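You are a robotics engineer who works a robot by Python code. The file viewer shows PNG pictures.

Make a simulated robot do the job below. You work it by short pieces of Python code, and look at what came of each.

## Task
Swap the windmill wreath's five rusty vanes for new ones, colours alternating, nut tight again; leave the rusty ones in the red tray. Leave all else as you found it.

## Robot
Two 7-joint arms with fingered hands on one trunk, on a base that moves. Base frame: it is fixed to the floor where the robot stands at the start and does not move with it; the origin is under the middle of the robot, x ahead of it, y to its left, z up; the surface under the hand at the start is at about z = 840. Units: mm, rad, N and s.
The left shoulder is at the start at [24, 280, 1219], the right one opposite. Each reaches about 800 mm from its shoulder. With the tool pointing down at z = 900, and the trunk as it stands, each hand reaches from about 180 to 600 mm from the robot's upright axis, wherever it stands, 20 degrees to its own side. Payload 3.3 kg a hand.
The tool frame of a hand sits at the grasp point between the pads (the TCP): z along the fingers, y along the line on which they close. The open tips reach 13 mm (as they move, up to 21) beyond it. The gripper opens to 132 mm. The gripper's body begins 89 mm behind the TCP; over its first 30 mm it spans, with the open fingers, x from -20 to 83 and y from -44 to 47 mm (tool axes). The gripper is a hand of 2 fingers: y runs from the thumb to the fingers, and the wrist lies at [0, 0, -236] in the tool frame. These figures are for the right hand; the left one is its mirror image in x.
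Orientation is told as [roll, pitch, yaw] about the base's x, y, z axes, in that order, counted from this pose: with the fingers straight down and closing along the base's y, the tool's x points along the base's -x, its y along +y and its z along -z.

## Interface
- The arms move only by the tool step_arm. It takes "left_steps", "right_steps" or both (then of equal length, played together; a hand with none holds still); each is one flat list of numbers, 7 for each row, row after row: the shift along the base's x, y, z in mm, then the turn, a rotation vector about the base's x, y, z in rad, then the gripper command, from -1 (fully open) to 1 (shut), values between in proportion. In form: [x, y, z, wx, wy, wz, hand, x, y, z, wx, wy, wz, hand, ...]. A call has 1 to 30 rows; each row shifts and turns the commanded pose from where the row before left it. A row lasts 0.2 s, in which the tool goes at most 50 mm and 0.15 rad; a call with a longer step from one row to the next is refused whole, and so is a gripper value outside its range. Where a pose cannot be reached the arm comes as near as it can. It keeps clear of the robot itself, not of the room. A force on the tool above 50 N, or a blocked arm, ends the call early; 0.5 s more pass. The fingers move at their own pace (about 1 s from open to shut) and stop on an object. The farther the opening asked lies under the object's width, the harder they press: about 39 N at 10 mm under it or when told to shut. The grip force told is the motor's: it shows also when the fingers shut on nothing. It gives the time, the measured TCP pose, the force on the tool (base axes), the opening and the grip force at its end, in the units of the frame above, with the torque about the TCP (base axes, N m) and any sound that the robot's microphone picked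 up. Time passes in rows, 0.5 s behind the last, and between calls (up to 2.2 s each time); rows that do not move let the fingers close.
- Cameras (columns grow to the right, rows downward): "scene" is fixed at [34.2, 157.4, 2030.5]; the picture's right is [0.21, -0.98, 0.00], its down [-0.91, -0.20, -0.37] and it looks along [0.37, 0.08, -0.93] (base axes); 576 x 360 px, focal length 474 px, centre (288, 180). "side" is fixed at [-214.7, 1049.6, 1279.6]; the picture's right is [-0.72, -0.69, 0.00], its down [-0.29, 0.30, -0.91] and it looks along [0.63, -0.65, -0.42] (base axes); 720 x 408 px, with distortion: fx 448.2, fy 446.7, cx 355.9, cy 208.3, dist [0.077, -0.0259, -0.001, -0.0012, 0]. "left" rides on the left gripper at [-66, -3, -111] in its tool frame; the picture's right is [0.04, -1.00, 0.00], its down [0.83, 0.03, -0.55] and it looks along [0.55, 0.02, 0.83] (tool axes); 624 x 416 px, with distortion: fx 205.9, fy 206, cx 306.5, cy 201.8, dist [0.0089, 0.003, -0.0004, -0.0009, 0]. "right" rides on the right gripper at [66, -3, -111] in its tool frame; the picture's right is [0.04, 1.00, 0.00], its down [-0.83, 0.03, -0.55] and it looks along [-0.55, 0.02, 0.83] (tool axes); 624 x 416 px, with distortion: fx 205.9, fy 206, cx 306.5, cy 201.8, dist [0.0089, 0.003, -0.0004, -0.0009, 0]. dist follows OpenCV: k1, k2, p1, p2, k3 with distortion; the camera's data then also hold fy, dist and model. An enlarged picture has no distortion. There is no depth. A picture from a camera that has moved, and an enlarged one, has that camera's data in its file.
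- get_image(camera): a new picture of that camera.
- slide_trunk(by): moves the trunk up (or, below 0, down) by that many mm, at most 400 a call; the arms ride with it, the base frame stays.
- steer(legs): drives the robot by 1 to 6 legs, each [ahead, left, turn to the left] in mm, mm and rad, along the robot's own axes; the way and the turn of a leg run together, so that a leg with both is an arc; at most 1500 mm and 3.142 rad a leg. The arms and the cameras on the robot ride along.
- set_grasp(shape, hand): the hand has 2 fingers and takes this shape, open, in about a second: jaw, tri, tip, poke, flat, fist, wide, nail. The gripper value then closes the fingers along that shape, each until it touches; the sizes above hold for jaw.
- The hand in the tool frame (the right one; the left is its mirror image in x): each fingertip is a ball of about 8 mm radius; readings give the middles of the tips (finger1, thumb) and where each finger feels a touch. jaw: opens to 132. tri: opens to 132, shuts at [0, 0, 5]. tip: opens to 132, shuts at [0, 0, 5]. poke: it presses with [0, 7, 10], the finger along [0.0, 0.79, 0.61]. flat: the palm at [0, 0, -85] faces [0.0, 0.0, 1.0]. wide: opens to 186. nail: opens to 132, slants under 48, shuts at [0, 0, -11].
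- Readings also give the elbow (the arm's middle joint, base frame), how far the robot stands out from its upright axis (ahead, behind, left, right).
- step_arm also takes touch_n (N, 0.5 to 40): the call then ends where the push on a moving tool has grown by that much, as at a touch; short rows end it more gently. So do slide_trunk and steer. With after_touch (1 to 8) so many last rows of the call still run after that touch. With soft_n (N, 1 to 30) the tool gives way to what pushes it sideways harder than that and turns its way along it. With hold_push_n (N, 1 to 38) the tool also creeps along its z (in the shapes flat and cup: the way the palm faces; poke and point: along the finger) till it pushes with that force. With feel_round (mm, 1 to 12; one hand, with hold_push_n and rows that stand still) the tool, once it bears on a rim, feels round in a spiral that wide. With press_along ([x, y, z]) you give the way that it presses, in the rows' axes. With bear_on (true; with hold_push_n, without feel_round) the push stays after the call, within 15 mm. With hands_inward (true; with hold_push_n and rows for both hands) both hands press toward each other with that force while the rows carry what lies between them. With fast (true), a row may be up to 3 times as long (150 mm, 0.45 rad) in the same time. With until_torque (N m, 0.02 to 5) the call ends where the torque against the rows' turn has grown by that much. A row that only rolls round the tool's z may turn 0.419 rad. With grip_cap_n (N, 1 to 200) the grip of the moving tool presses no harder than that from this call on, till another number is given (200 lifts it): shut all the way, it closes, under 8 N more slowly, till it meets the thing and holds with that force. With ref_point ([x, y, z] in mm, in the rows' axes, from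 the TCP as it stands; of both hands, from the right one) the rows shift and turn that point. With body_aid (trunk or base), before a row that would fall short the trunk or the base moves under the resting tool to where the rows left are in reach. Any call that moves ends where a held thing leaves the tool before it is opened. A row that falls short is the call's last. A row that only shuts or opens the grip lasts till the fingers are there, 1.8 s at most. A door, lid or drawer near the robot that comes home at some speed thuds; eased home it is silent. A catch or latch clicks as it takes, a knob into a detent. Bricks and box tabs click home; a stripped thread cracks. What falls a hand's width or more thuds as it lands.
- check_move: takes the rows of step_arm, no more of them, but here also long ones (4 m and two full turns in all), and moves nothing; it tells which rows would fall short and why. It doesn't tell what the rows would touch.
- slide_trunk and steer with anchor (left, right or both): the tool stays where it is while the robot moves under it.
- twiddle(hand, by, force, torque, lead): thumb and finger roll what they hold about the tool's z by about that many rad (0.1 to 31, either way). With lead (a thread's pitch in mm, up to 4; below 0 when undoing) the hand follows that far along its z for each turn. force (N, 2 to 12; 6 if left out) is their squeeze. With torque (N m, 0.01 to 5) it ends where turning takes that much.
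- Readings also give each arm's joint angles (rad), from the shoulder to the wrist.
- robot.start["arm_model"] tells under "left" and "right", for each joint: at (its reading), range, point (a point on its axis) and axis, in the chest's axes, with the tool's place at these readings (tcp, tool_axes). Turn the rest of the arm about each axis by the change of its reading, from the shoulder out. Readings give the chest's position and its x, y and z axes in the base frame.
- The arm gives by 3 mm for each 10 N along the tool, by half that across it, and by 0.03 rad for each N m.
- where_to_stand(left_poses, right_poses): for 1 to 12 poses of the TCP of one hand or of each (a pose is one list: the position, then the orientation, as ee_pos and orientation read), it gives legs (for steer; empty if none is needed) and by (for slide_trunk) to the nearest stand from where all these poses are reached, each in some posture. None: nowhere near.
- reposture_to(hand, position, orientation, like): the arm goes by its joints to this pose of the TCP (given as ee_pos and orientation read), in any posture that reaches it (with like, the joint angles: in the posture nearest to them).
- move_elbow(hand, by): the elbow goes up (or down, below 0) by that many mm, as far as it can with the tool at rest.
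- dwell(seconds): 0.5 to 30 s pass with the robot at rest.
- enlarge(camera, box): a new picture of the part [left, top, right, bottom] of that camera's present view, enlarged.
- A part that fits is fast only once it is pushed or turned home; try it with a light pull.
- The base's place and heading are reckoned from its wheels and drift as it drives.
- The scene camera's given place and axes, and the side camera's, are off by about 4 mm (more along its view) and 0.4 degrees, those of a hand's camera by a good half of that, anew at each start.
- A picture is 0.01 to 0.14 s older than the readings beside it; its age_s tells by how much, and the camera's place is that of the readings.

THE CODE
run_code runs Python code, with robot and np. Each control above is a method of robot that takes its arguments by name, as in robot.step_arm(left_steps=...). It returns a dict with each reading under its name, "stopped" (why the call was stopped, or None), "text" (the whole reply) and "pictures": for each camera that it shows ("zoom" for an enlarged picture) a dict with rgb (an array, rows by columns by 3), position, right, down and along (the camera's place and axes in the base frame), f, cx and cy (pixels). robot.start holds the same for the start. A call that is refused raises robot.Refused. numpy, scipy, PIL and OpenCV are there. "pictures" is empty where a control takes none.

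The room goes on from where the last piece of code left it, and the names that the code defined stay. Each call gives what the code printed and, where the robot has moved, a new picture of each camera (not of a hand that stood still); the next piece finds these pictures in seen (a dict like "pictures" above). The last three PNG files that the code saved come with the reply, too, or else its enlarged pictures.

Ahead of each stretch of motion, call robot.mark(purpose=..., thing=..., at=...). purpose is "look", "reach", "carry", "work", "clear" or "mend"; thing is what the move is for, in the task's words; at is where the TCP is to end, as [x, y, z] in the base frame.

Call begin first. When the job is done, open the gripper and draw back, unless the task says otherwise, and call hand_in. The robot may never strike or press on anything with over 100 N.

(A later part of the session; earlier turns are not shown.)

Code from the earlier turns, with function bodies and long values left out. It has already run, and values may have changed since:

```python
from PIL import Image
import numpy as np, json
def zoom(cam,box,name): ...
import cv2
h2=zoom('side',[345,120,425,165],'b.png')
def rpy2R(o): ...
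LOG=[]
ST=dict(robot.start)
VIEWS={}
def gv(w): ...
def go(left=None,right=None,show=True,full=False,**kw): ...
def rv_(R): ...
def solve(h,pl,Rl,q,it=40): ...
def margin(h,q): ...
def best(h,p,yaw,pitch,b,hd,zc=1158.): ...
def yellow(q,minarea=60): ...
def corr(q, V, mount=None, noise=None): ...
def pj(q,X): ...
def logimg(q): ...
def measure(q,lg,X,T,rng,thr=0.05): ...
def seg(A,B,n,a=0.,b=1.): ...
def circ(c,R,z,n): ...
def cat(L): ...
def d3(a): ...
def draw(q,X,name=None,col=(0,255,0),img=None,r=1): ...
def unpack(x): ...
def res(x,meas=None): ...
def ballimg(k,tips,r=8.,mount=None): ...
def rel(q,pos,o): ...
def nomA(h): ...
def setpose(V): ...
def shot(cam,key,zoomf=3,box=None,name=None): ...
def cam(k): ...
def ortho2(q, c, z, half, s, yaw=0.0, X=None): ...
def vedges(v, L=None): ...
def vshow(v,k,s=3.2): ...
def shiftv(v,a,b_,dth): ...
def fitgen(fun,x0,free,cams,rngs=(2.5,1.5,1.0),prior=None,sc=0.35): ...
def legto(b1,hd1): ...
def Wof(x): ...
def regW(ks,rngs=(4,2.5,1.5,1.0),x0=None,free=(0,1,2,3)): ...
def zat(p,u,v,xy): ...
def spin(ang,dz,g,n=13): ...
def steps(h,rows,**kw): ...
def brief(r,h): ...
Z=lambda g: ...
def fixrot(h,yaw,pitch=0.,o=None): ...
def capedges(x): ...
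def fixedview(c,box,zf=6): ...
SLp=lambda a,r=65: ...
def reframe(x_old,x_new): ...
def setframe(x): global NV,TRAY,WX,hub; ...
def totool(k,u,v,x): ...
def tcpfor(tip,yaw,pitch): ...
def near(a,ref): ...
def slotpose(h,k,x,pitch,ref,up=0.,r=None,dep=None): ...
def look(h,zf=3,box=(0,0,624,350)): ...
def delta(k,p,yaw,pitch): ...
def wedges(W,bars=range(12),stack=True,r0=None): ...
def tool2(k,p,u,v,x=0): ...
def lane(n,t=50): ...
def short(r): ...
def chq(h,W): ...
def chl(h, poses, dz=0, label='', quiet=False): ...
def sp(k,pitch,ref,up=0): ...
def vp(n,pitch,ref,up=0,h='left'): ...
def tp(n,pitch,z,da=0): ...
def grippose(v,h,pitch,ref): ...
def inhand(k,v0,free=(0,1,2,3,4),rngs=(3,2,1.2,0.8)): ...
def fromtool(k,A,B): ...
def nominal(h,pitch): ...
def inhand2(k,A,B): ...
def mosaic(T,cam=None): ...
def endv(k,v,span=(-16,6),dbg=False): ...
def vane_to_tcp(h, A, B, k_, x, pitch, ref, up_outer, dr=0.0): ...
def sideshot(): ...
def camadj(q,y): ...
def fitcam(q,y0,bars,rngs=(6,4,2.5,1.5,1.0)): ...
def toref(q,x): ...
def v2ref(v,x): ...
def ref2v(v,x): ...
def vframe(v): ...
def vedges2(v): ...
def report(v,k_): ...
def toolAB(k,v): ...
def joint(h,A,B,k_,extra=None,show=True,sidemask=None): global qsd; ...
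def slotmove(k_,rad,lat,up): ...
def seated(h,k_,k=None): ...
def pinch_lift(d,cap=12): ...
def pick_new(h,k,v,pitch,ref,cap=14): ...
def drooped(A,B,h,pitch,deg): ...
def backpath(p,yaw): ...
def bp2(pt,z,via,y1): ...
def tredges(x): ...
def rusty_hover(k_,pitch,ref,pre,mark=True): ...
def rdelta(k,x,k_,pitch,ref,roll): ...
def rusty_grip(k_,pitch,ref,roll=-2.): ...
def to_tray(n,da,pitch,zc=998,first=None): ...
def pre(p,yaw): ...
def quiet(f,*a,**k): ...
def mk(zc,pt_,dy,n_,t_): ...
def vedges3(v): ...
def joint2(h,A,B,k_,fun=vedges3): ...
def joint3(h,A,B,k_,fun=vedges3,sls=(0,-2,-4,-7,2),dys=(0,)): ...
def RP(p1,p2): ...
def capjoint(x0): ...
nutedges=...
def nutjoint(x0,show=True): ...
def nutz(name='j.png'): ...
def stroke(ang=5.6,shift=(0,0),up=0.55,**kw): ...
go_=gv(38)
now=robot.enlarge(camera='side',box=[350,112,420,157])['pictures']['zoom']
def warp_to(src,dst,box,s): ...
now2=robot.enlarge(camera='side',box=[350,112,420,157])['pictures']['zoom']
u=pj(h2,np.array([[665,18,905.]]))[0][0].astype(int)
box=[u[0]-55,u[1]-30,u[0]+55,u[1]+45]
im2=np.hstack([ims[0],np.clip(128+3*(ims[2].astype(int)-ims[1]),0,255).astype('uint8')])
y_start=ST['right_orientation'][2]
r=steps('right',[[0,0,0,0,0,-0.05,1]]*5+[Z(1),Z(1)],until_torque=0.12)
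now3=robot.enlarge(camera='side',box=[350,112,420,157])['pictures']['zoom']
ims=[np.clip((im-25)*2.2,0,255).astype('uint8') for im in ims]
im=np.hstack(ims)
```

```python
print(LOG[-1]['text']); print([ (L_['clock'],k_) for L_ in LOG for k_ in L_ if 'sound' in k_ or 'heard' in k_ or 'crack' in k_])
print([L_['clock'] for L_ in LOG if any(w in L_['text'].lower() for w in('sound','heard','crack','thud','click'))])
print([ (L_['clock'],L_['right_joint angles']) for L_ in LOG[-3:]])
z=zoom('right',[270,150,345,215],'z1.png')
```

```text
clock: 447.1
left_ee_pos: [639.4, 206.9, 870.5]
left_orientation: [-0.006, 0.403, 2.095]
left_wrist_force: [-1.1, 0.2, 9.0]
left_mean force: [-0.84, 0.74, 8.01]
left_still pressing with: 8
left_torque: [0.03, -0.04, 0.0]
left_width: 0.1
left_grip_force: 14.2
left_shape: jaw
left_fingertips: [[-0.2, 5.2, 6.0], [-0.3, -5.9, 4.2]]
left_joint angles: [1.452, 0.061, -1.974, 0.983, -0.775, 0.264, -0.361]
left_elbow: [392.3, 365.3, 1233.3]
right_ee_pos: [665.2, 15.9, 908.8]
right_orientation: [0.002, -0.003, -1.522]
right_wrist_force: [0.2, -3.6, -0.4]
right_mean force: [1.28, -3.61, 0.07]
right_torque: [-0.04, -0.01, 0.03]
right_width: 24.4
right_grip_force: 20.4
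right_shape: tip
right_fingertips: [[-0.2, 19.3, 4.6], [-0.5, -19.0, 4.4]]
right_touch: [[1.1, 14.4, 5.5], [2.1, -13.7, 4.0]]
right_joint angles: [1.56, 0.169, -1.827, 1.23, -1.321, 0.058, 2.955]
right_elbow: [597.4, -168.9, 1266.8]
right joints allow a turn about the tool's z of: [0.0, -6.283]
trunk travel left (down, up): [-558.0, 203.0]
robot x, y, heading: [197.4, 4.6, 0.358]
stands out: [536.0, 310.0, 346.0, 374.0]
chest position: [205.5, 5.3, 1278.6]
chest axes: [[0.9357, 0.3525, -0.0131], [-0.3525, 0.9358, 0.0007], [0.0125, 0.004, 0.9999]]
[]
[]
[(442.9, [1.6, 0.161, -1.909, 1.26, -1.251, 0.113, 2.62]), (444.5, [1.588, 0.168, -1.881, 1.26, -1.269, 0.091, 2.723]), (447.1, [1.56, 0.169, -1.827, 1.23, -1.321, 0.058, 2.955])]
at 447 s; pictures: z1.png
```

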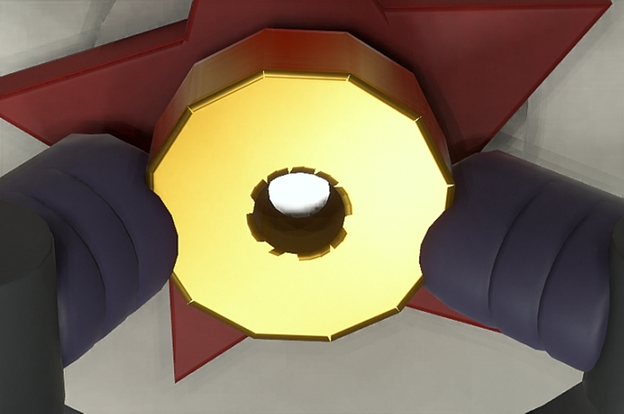

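```python
r=steps('right',[[0,0,0,0,0,0,go_],[0,0,0.8,0,0,0.26,go_],[0,0,0,0,0,0.264,go_]]); brief(r,'right')
k=look('right'); q=cam(k); V=VIEWS[k]; x=regW([k],(3,2,1.2,1))
xn,i=fitgen(nutedges,[x[0],x[1],910+x[3],0,0],(0,1),[q],(2,1.4,1.0),prior=[5,5]); ih=rpy2R(V['ori']).T@(xn[:3]-V['pos']); print(xn,i,'in hand',ih)
z=zoom('right',[262,145,352,220],'z1.png')
```

```text
448.8 None [666.0, 17.3, 912.1] [0.002, -0.003, -0.996] F [1.1, -0.5, 1.2] mean None T [-0.04, 0.04, 0.0] w 40.1 g 0.1 q7 2.501 []
['r189'] [665.39  20.99  23.32   3.06] (354, 0.71, 0.23)
[665.7   21.18 913.06   0.     0.  ] (59, 0.68, 0.29) in hand [1.21 0.19 0.56]
at 449 s; pictures: scene, right, side, z1.png
```

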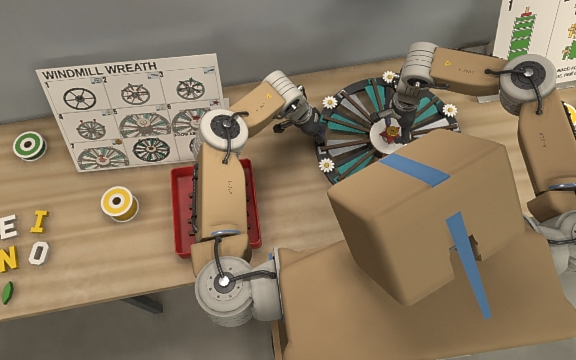

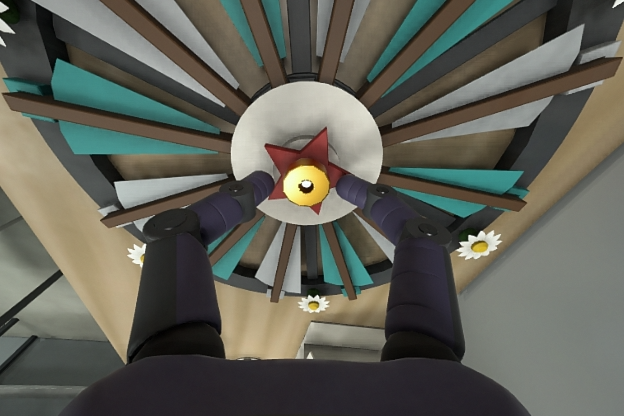

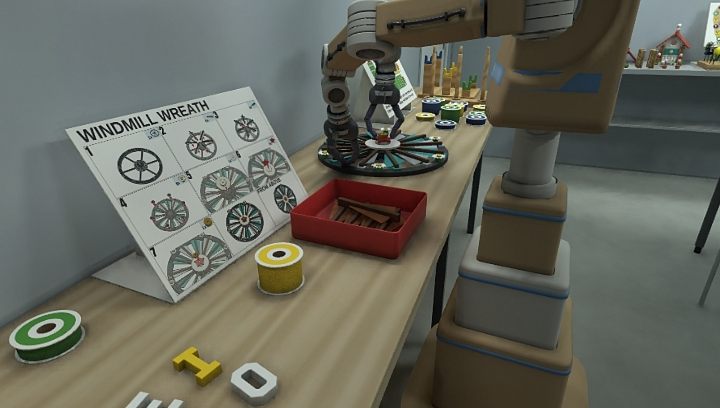

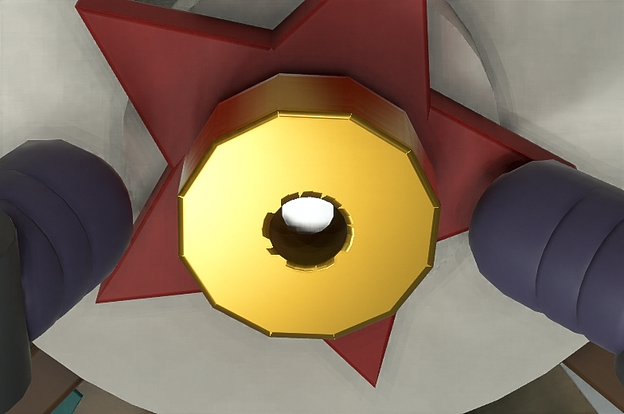

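```python
now4=robot.enlarge(camera='side',box=[350,112,420,157])['pictures']['zoom']
r=steps('right',[[0,0,-0.5,0,0,0,1],Z(1),Z(1)],grip_cap_n=20); brief(r,'right'); y_start=ST['right_orientation'][2]
r=steps('right',[[0,0,0,0,0,-0.025,1]]*7+[Z(1),Z(1)],until_torque=0.27); brief(r,'right'); print(r['right_fingertips'],r.get('right_touch'),'turned',np.degrees(r['right_orientation'][2]-y_start))
print([l for l in r['text'].split('\n') if not l.startswith(('left_','right_','clock','chest','trunk','robot','stands'))])
now5=robot.enlarge(camera='side',box=[350,112,420,157])['pictures']['zoom']
ims=[warp_to(s_,h2,box,8).astype(float) for s_ in(now4,now5)]
ims=[np.clip((im-25)*2.2,0,255).astype('uint8') for im in ims]
im=np.hstack(ims); im[::6,::80]=(0,255,0); im[::40,::8]=(0,255,0); Image.fromarray(im).save('t.png')
```

```text
450.3 None [665.6, 18.6, 911.1] [0.004, -0.002, -0.998] F [0.8, 1.4, -0.2] mean [0.52, 0.09, 0.17] T [0.03, -0.03, -0.11] w 25.2 g 20.2 q7 2.503 []
453.4 None [665.2, 18.5, 911.1] [0.004, -0.002, -1.162] F [2.4, 1.9, 0.2] mean [2.4, 2.02, -0.17] T [0.05, 0.0, 0.19] w 25.6 g 20.2 q7 2.653 []
[[-0.1, 20.2, 5.3], [0.0, -17.7, 4.0]] [[-0.2, 15.3, 4.9], [-0.1, -13.2, 3.9]] turned -9.396507840145496
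["right joints allow a turn about the tool's z of: [0.349, -5.934]"]
at 453 s; pictures: scene, right, side, t.png
```

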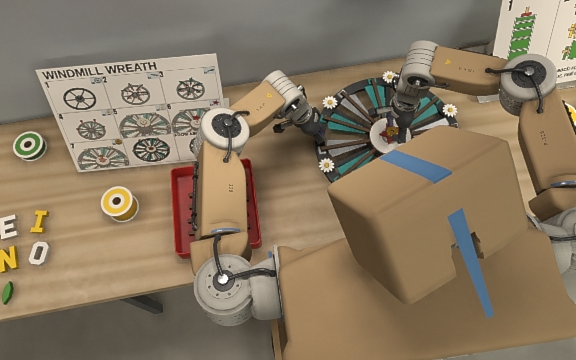

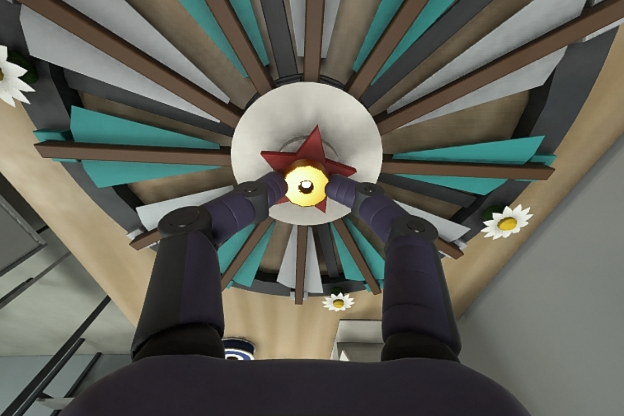

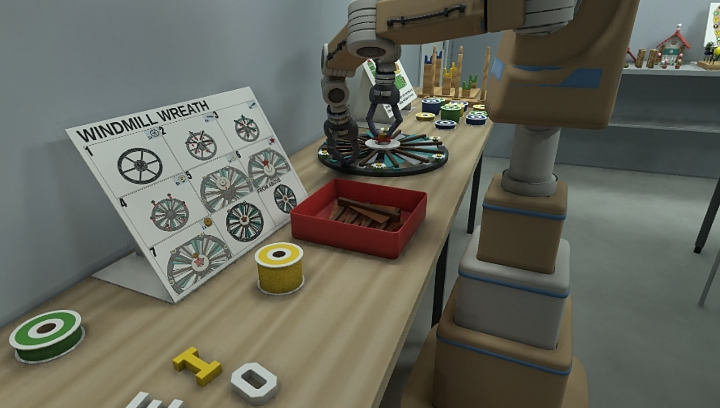

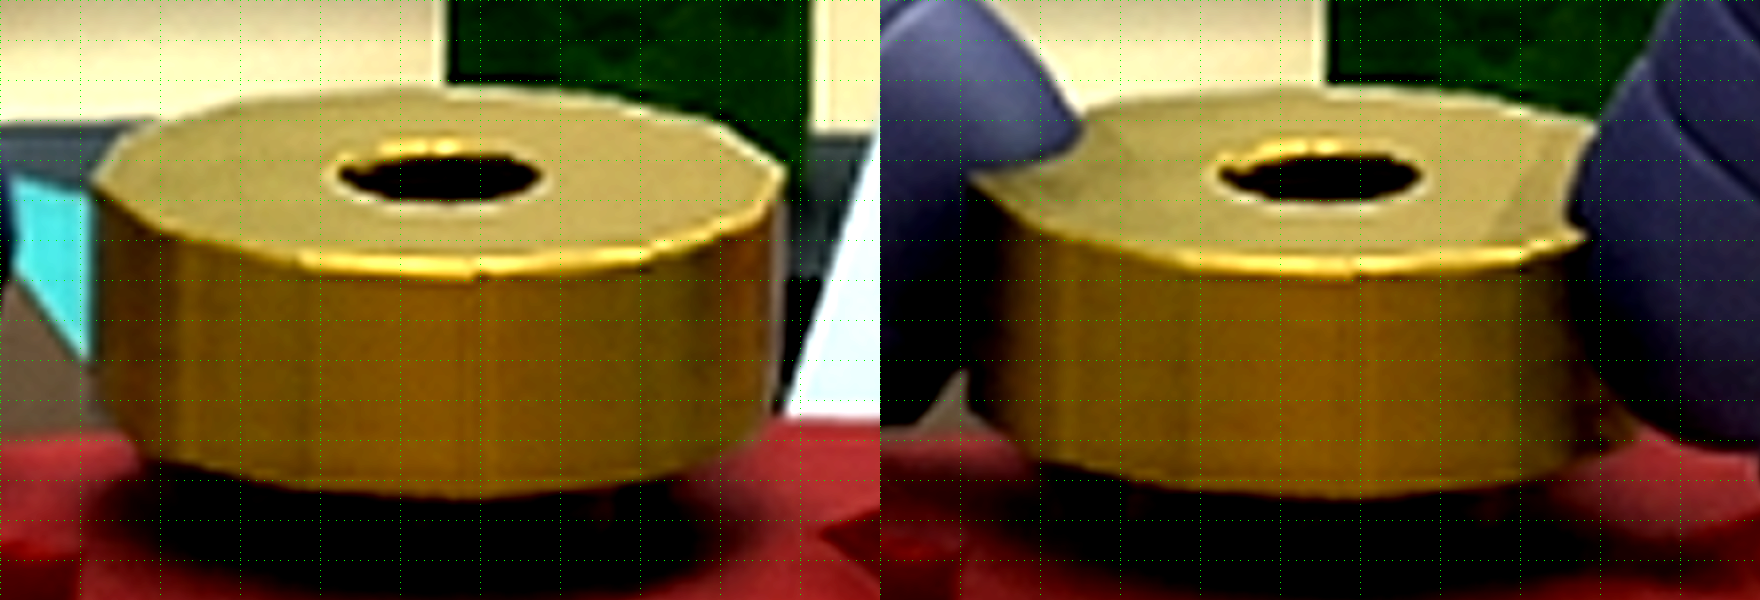

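```python
robot.mark(purpose='clear',thing='nut',at=[575,-170,1050])
Rw=[dict(g=gv(40),gnow=True),dict(d=[0,0,18],v=18,g=gv(44)),dict(d=[-8,-12,45],v=48,g=gv(90)),dict(p=[575,-170,1050],yaw=30,pitch=0,g=-1,v=46,w=.148)]
Lw=[dict(d=[0,0,2]),dict(d=[-2,3,18],v=20),dict(d=[-14,14,42],v=48,g=gv(40)),dict(p=[510,285,1040],yaw=110,pitch=0,g=-1,v=20)]
if chq('right',Rw) and chq('left',Lw):
    r=steps('right',[Z(gv(40))])
    r=go(right=Rw[1:],left=Lw[1:],grip_cap_n=200)
z=zoom('side',[305,112,465,190],'z1.png')
z=zoom('scene',[160,150,275,270],'z2.png')
```

```text
15 every row is in reach
12 every row is in reach
t 457.8 stopped: None
  left [511.4, 285.3, 1037.8] [0.007, -0.006, 1.919] F [0.1, -0.3, 0.3] T [0.0, 0.0, 0.01] w 131.1 g 0.0
  right [575.1, -169.7, 1048.7] [-0.002, 0.002, 0.521] F [0.7, -1.0, -0.2] T [0.02, -0.02, 0.02] w 130.4 g 0.0
at 458 s; pictures: scene, right, left, side, z1.png, z2.png
```

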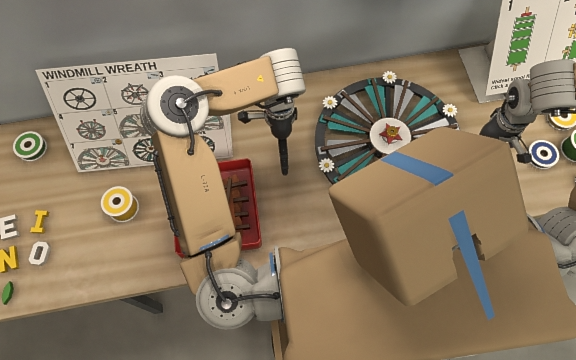

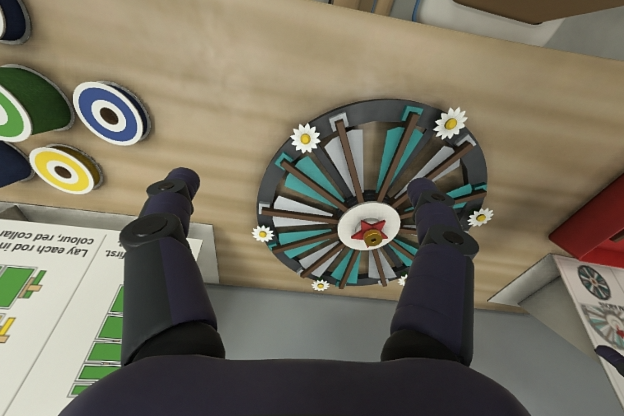

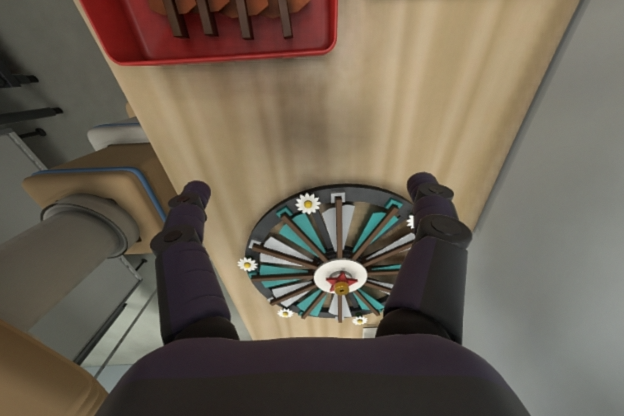

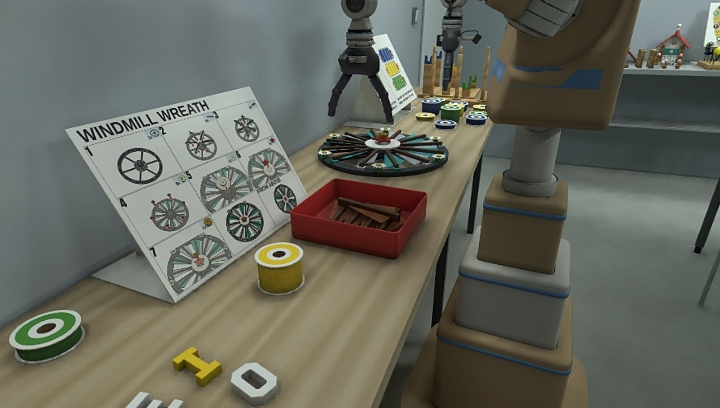

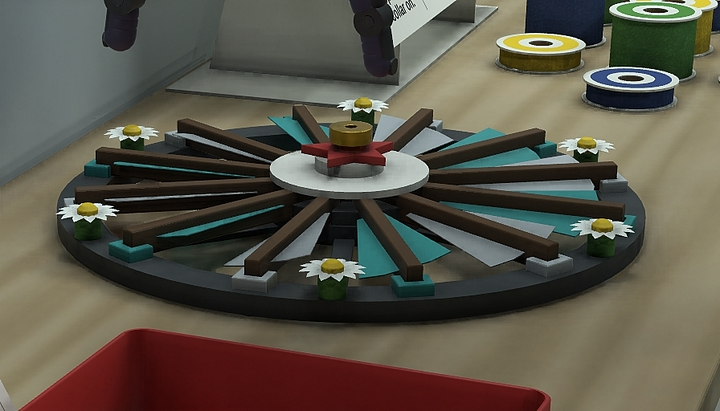

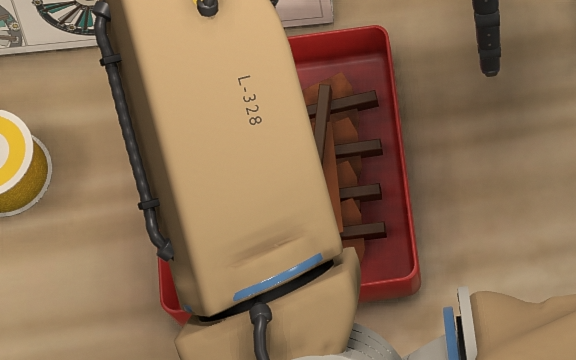

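```python
a_=robot.start['pictures']['side']['rgb']; b2=robot.get_image(camera='side')['pictures']['side']['rgb']
c_=robot.start['pictures']['scene']['rgb']; d_=robot.get_image(camera='scene')['pictures']['scene']['rgb']
top=np.hstack([a_,b2]); bot_=np.hstack([cv2.resize(im,(720,450)) for im in(c_,d_)]); Image.fromarray(np.vstack([top,bot_])).save('cmp.png')
z=zoom('side',[285,170,435,262],'z1.png')
z=zoom('right',[245,90,505,300],'z2.png')
```

```text
at 458 s; pictures: cmp.png, z1.png, z2.png
```

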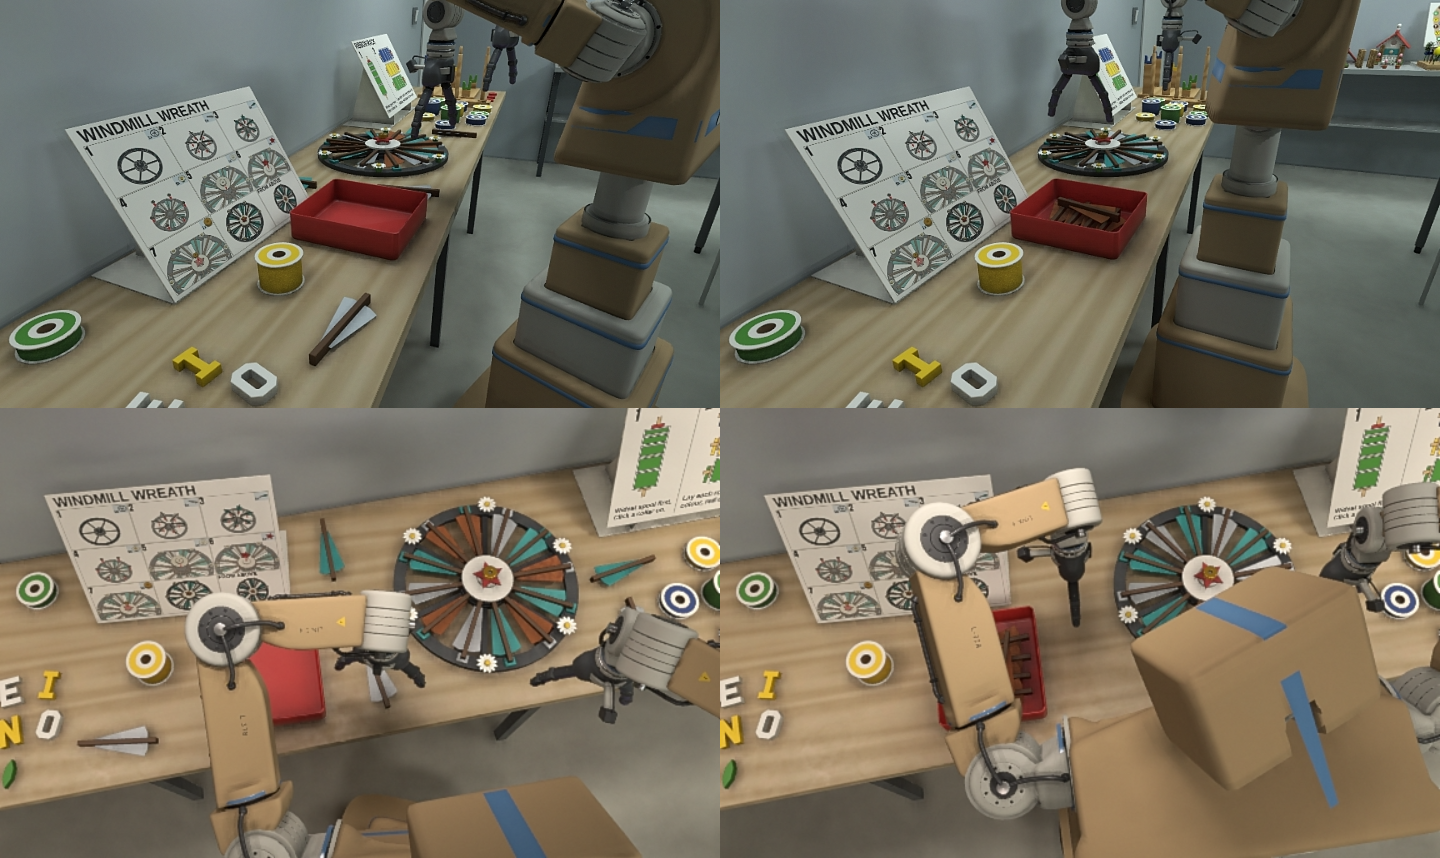

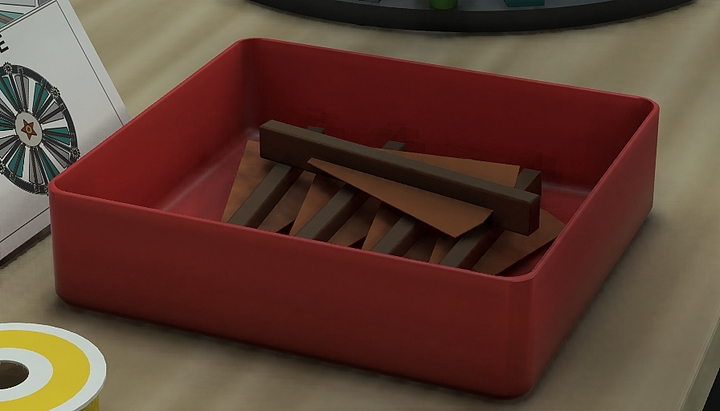

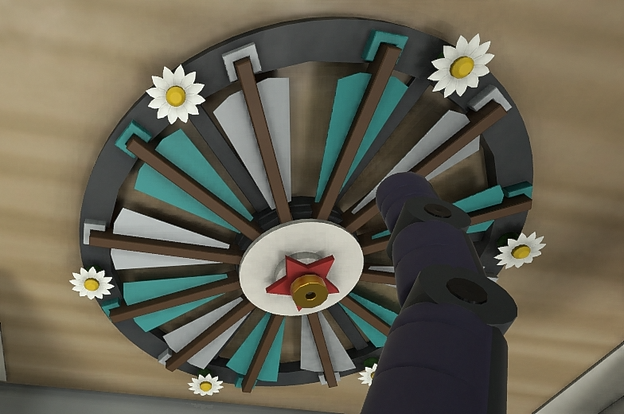

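Request:
hand_in()

```text
Handed in.
```

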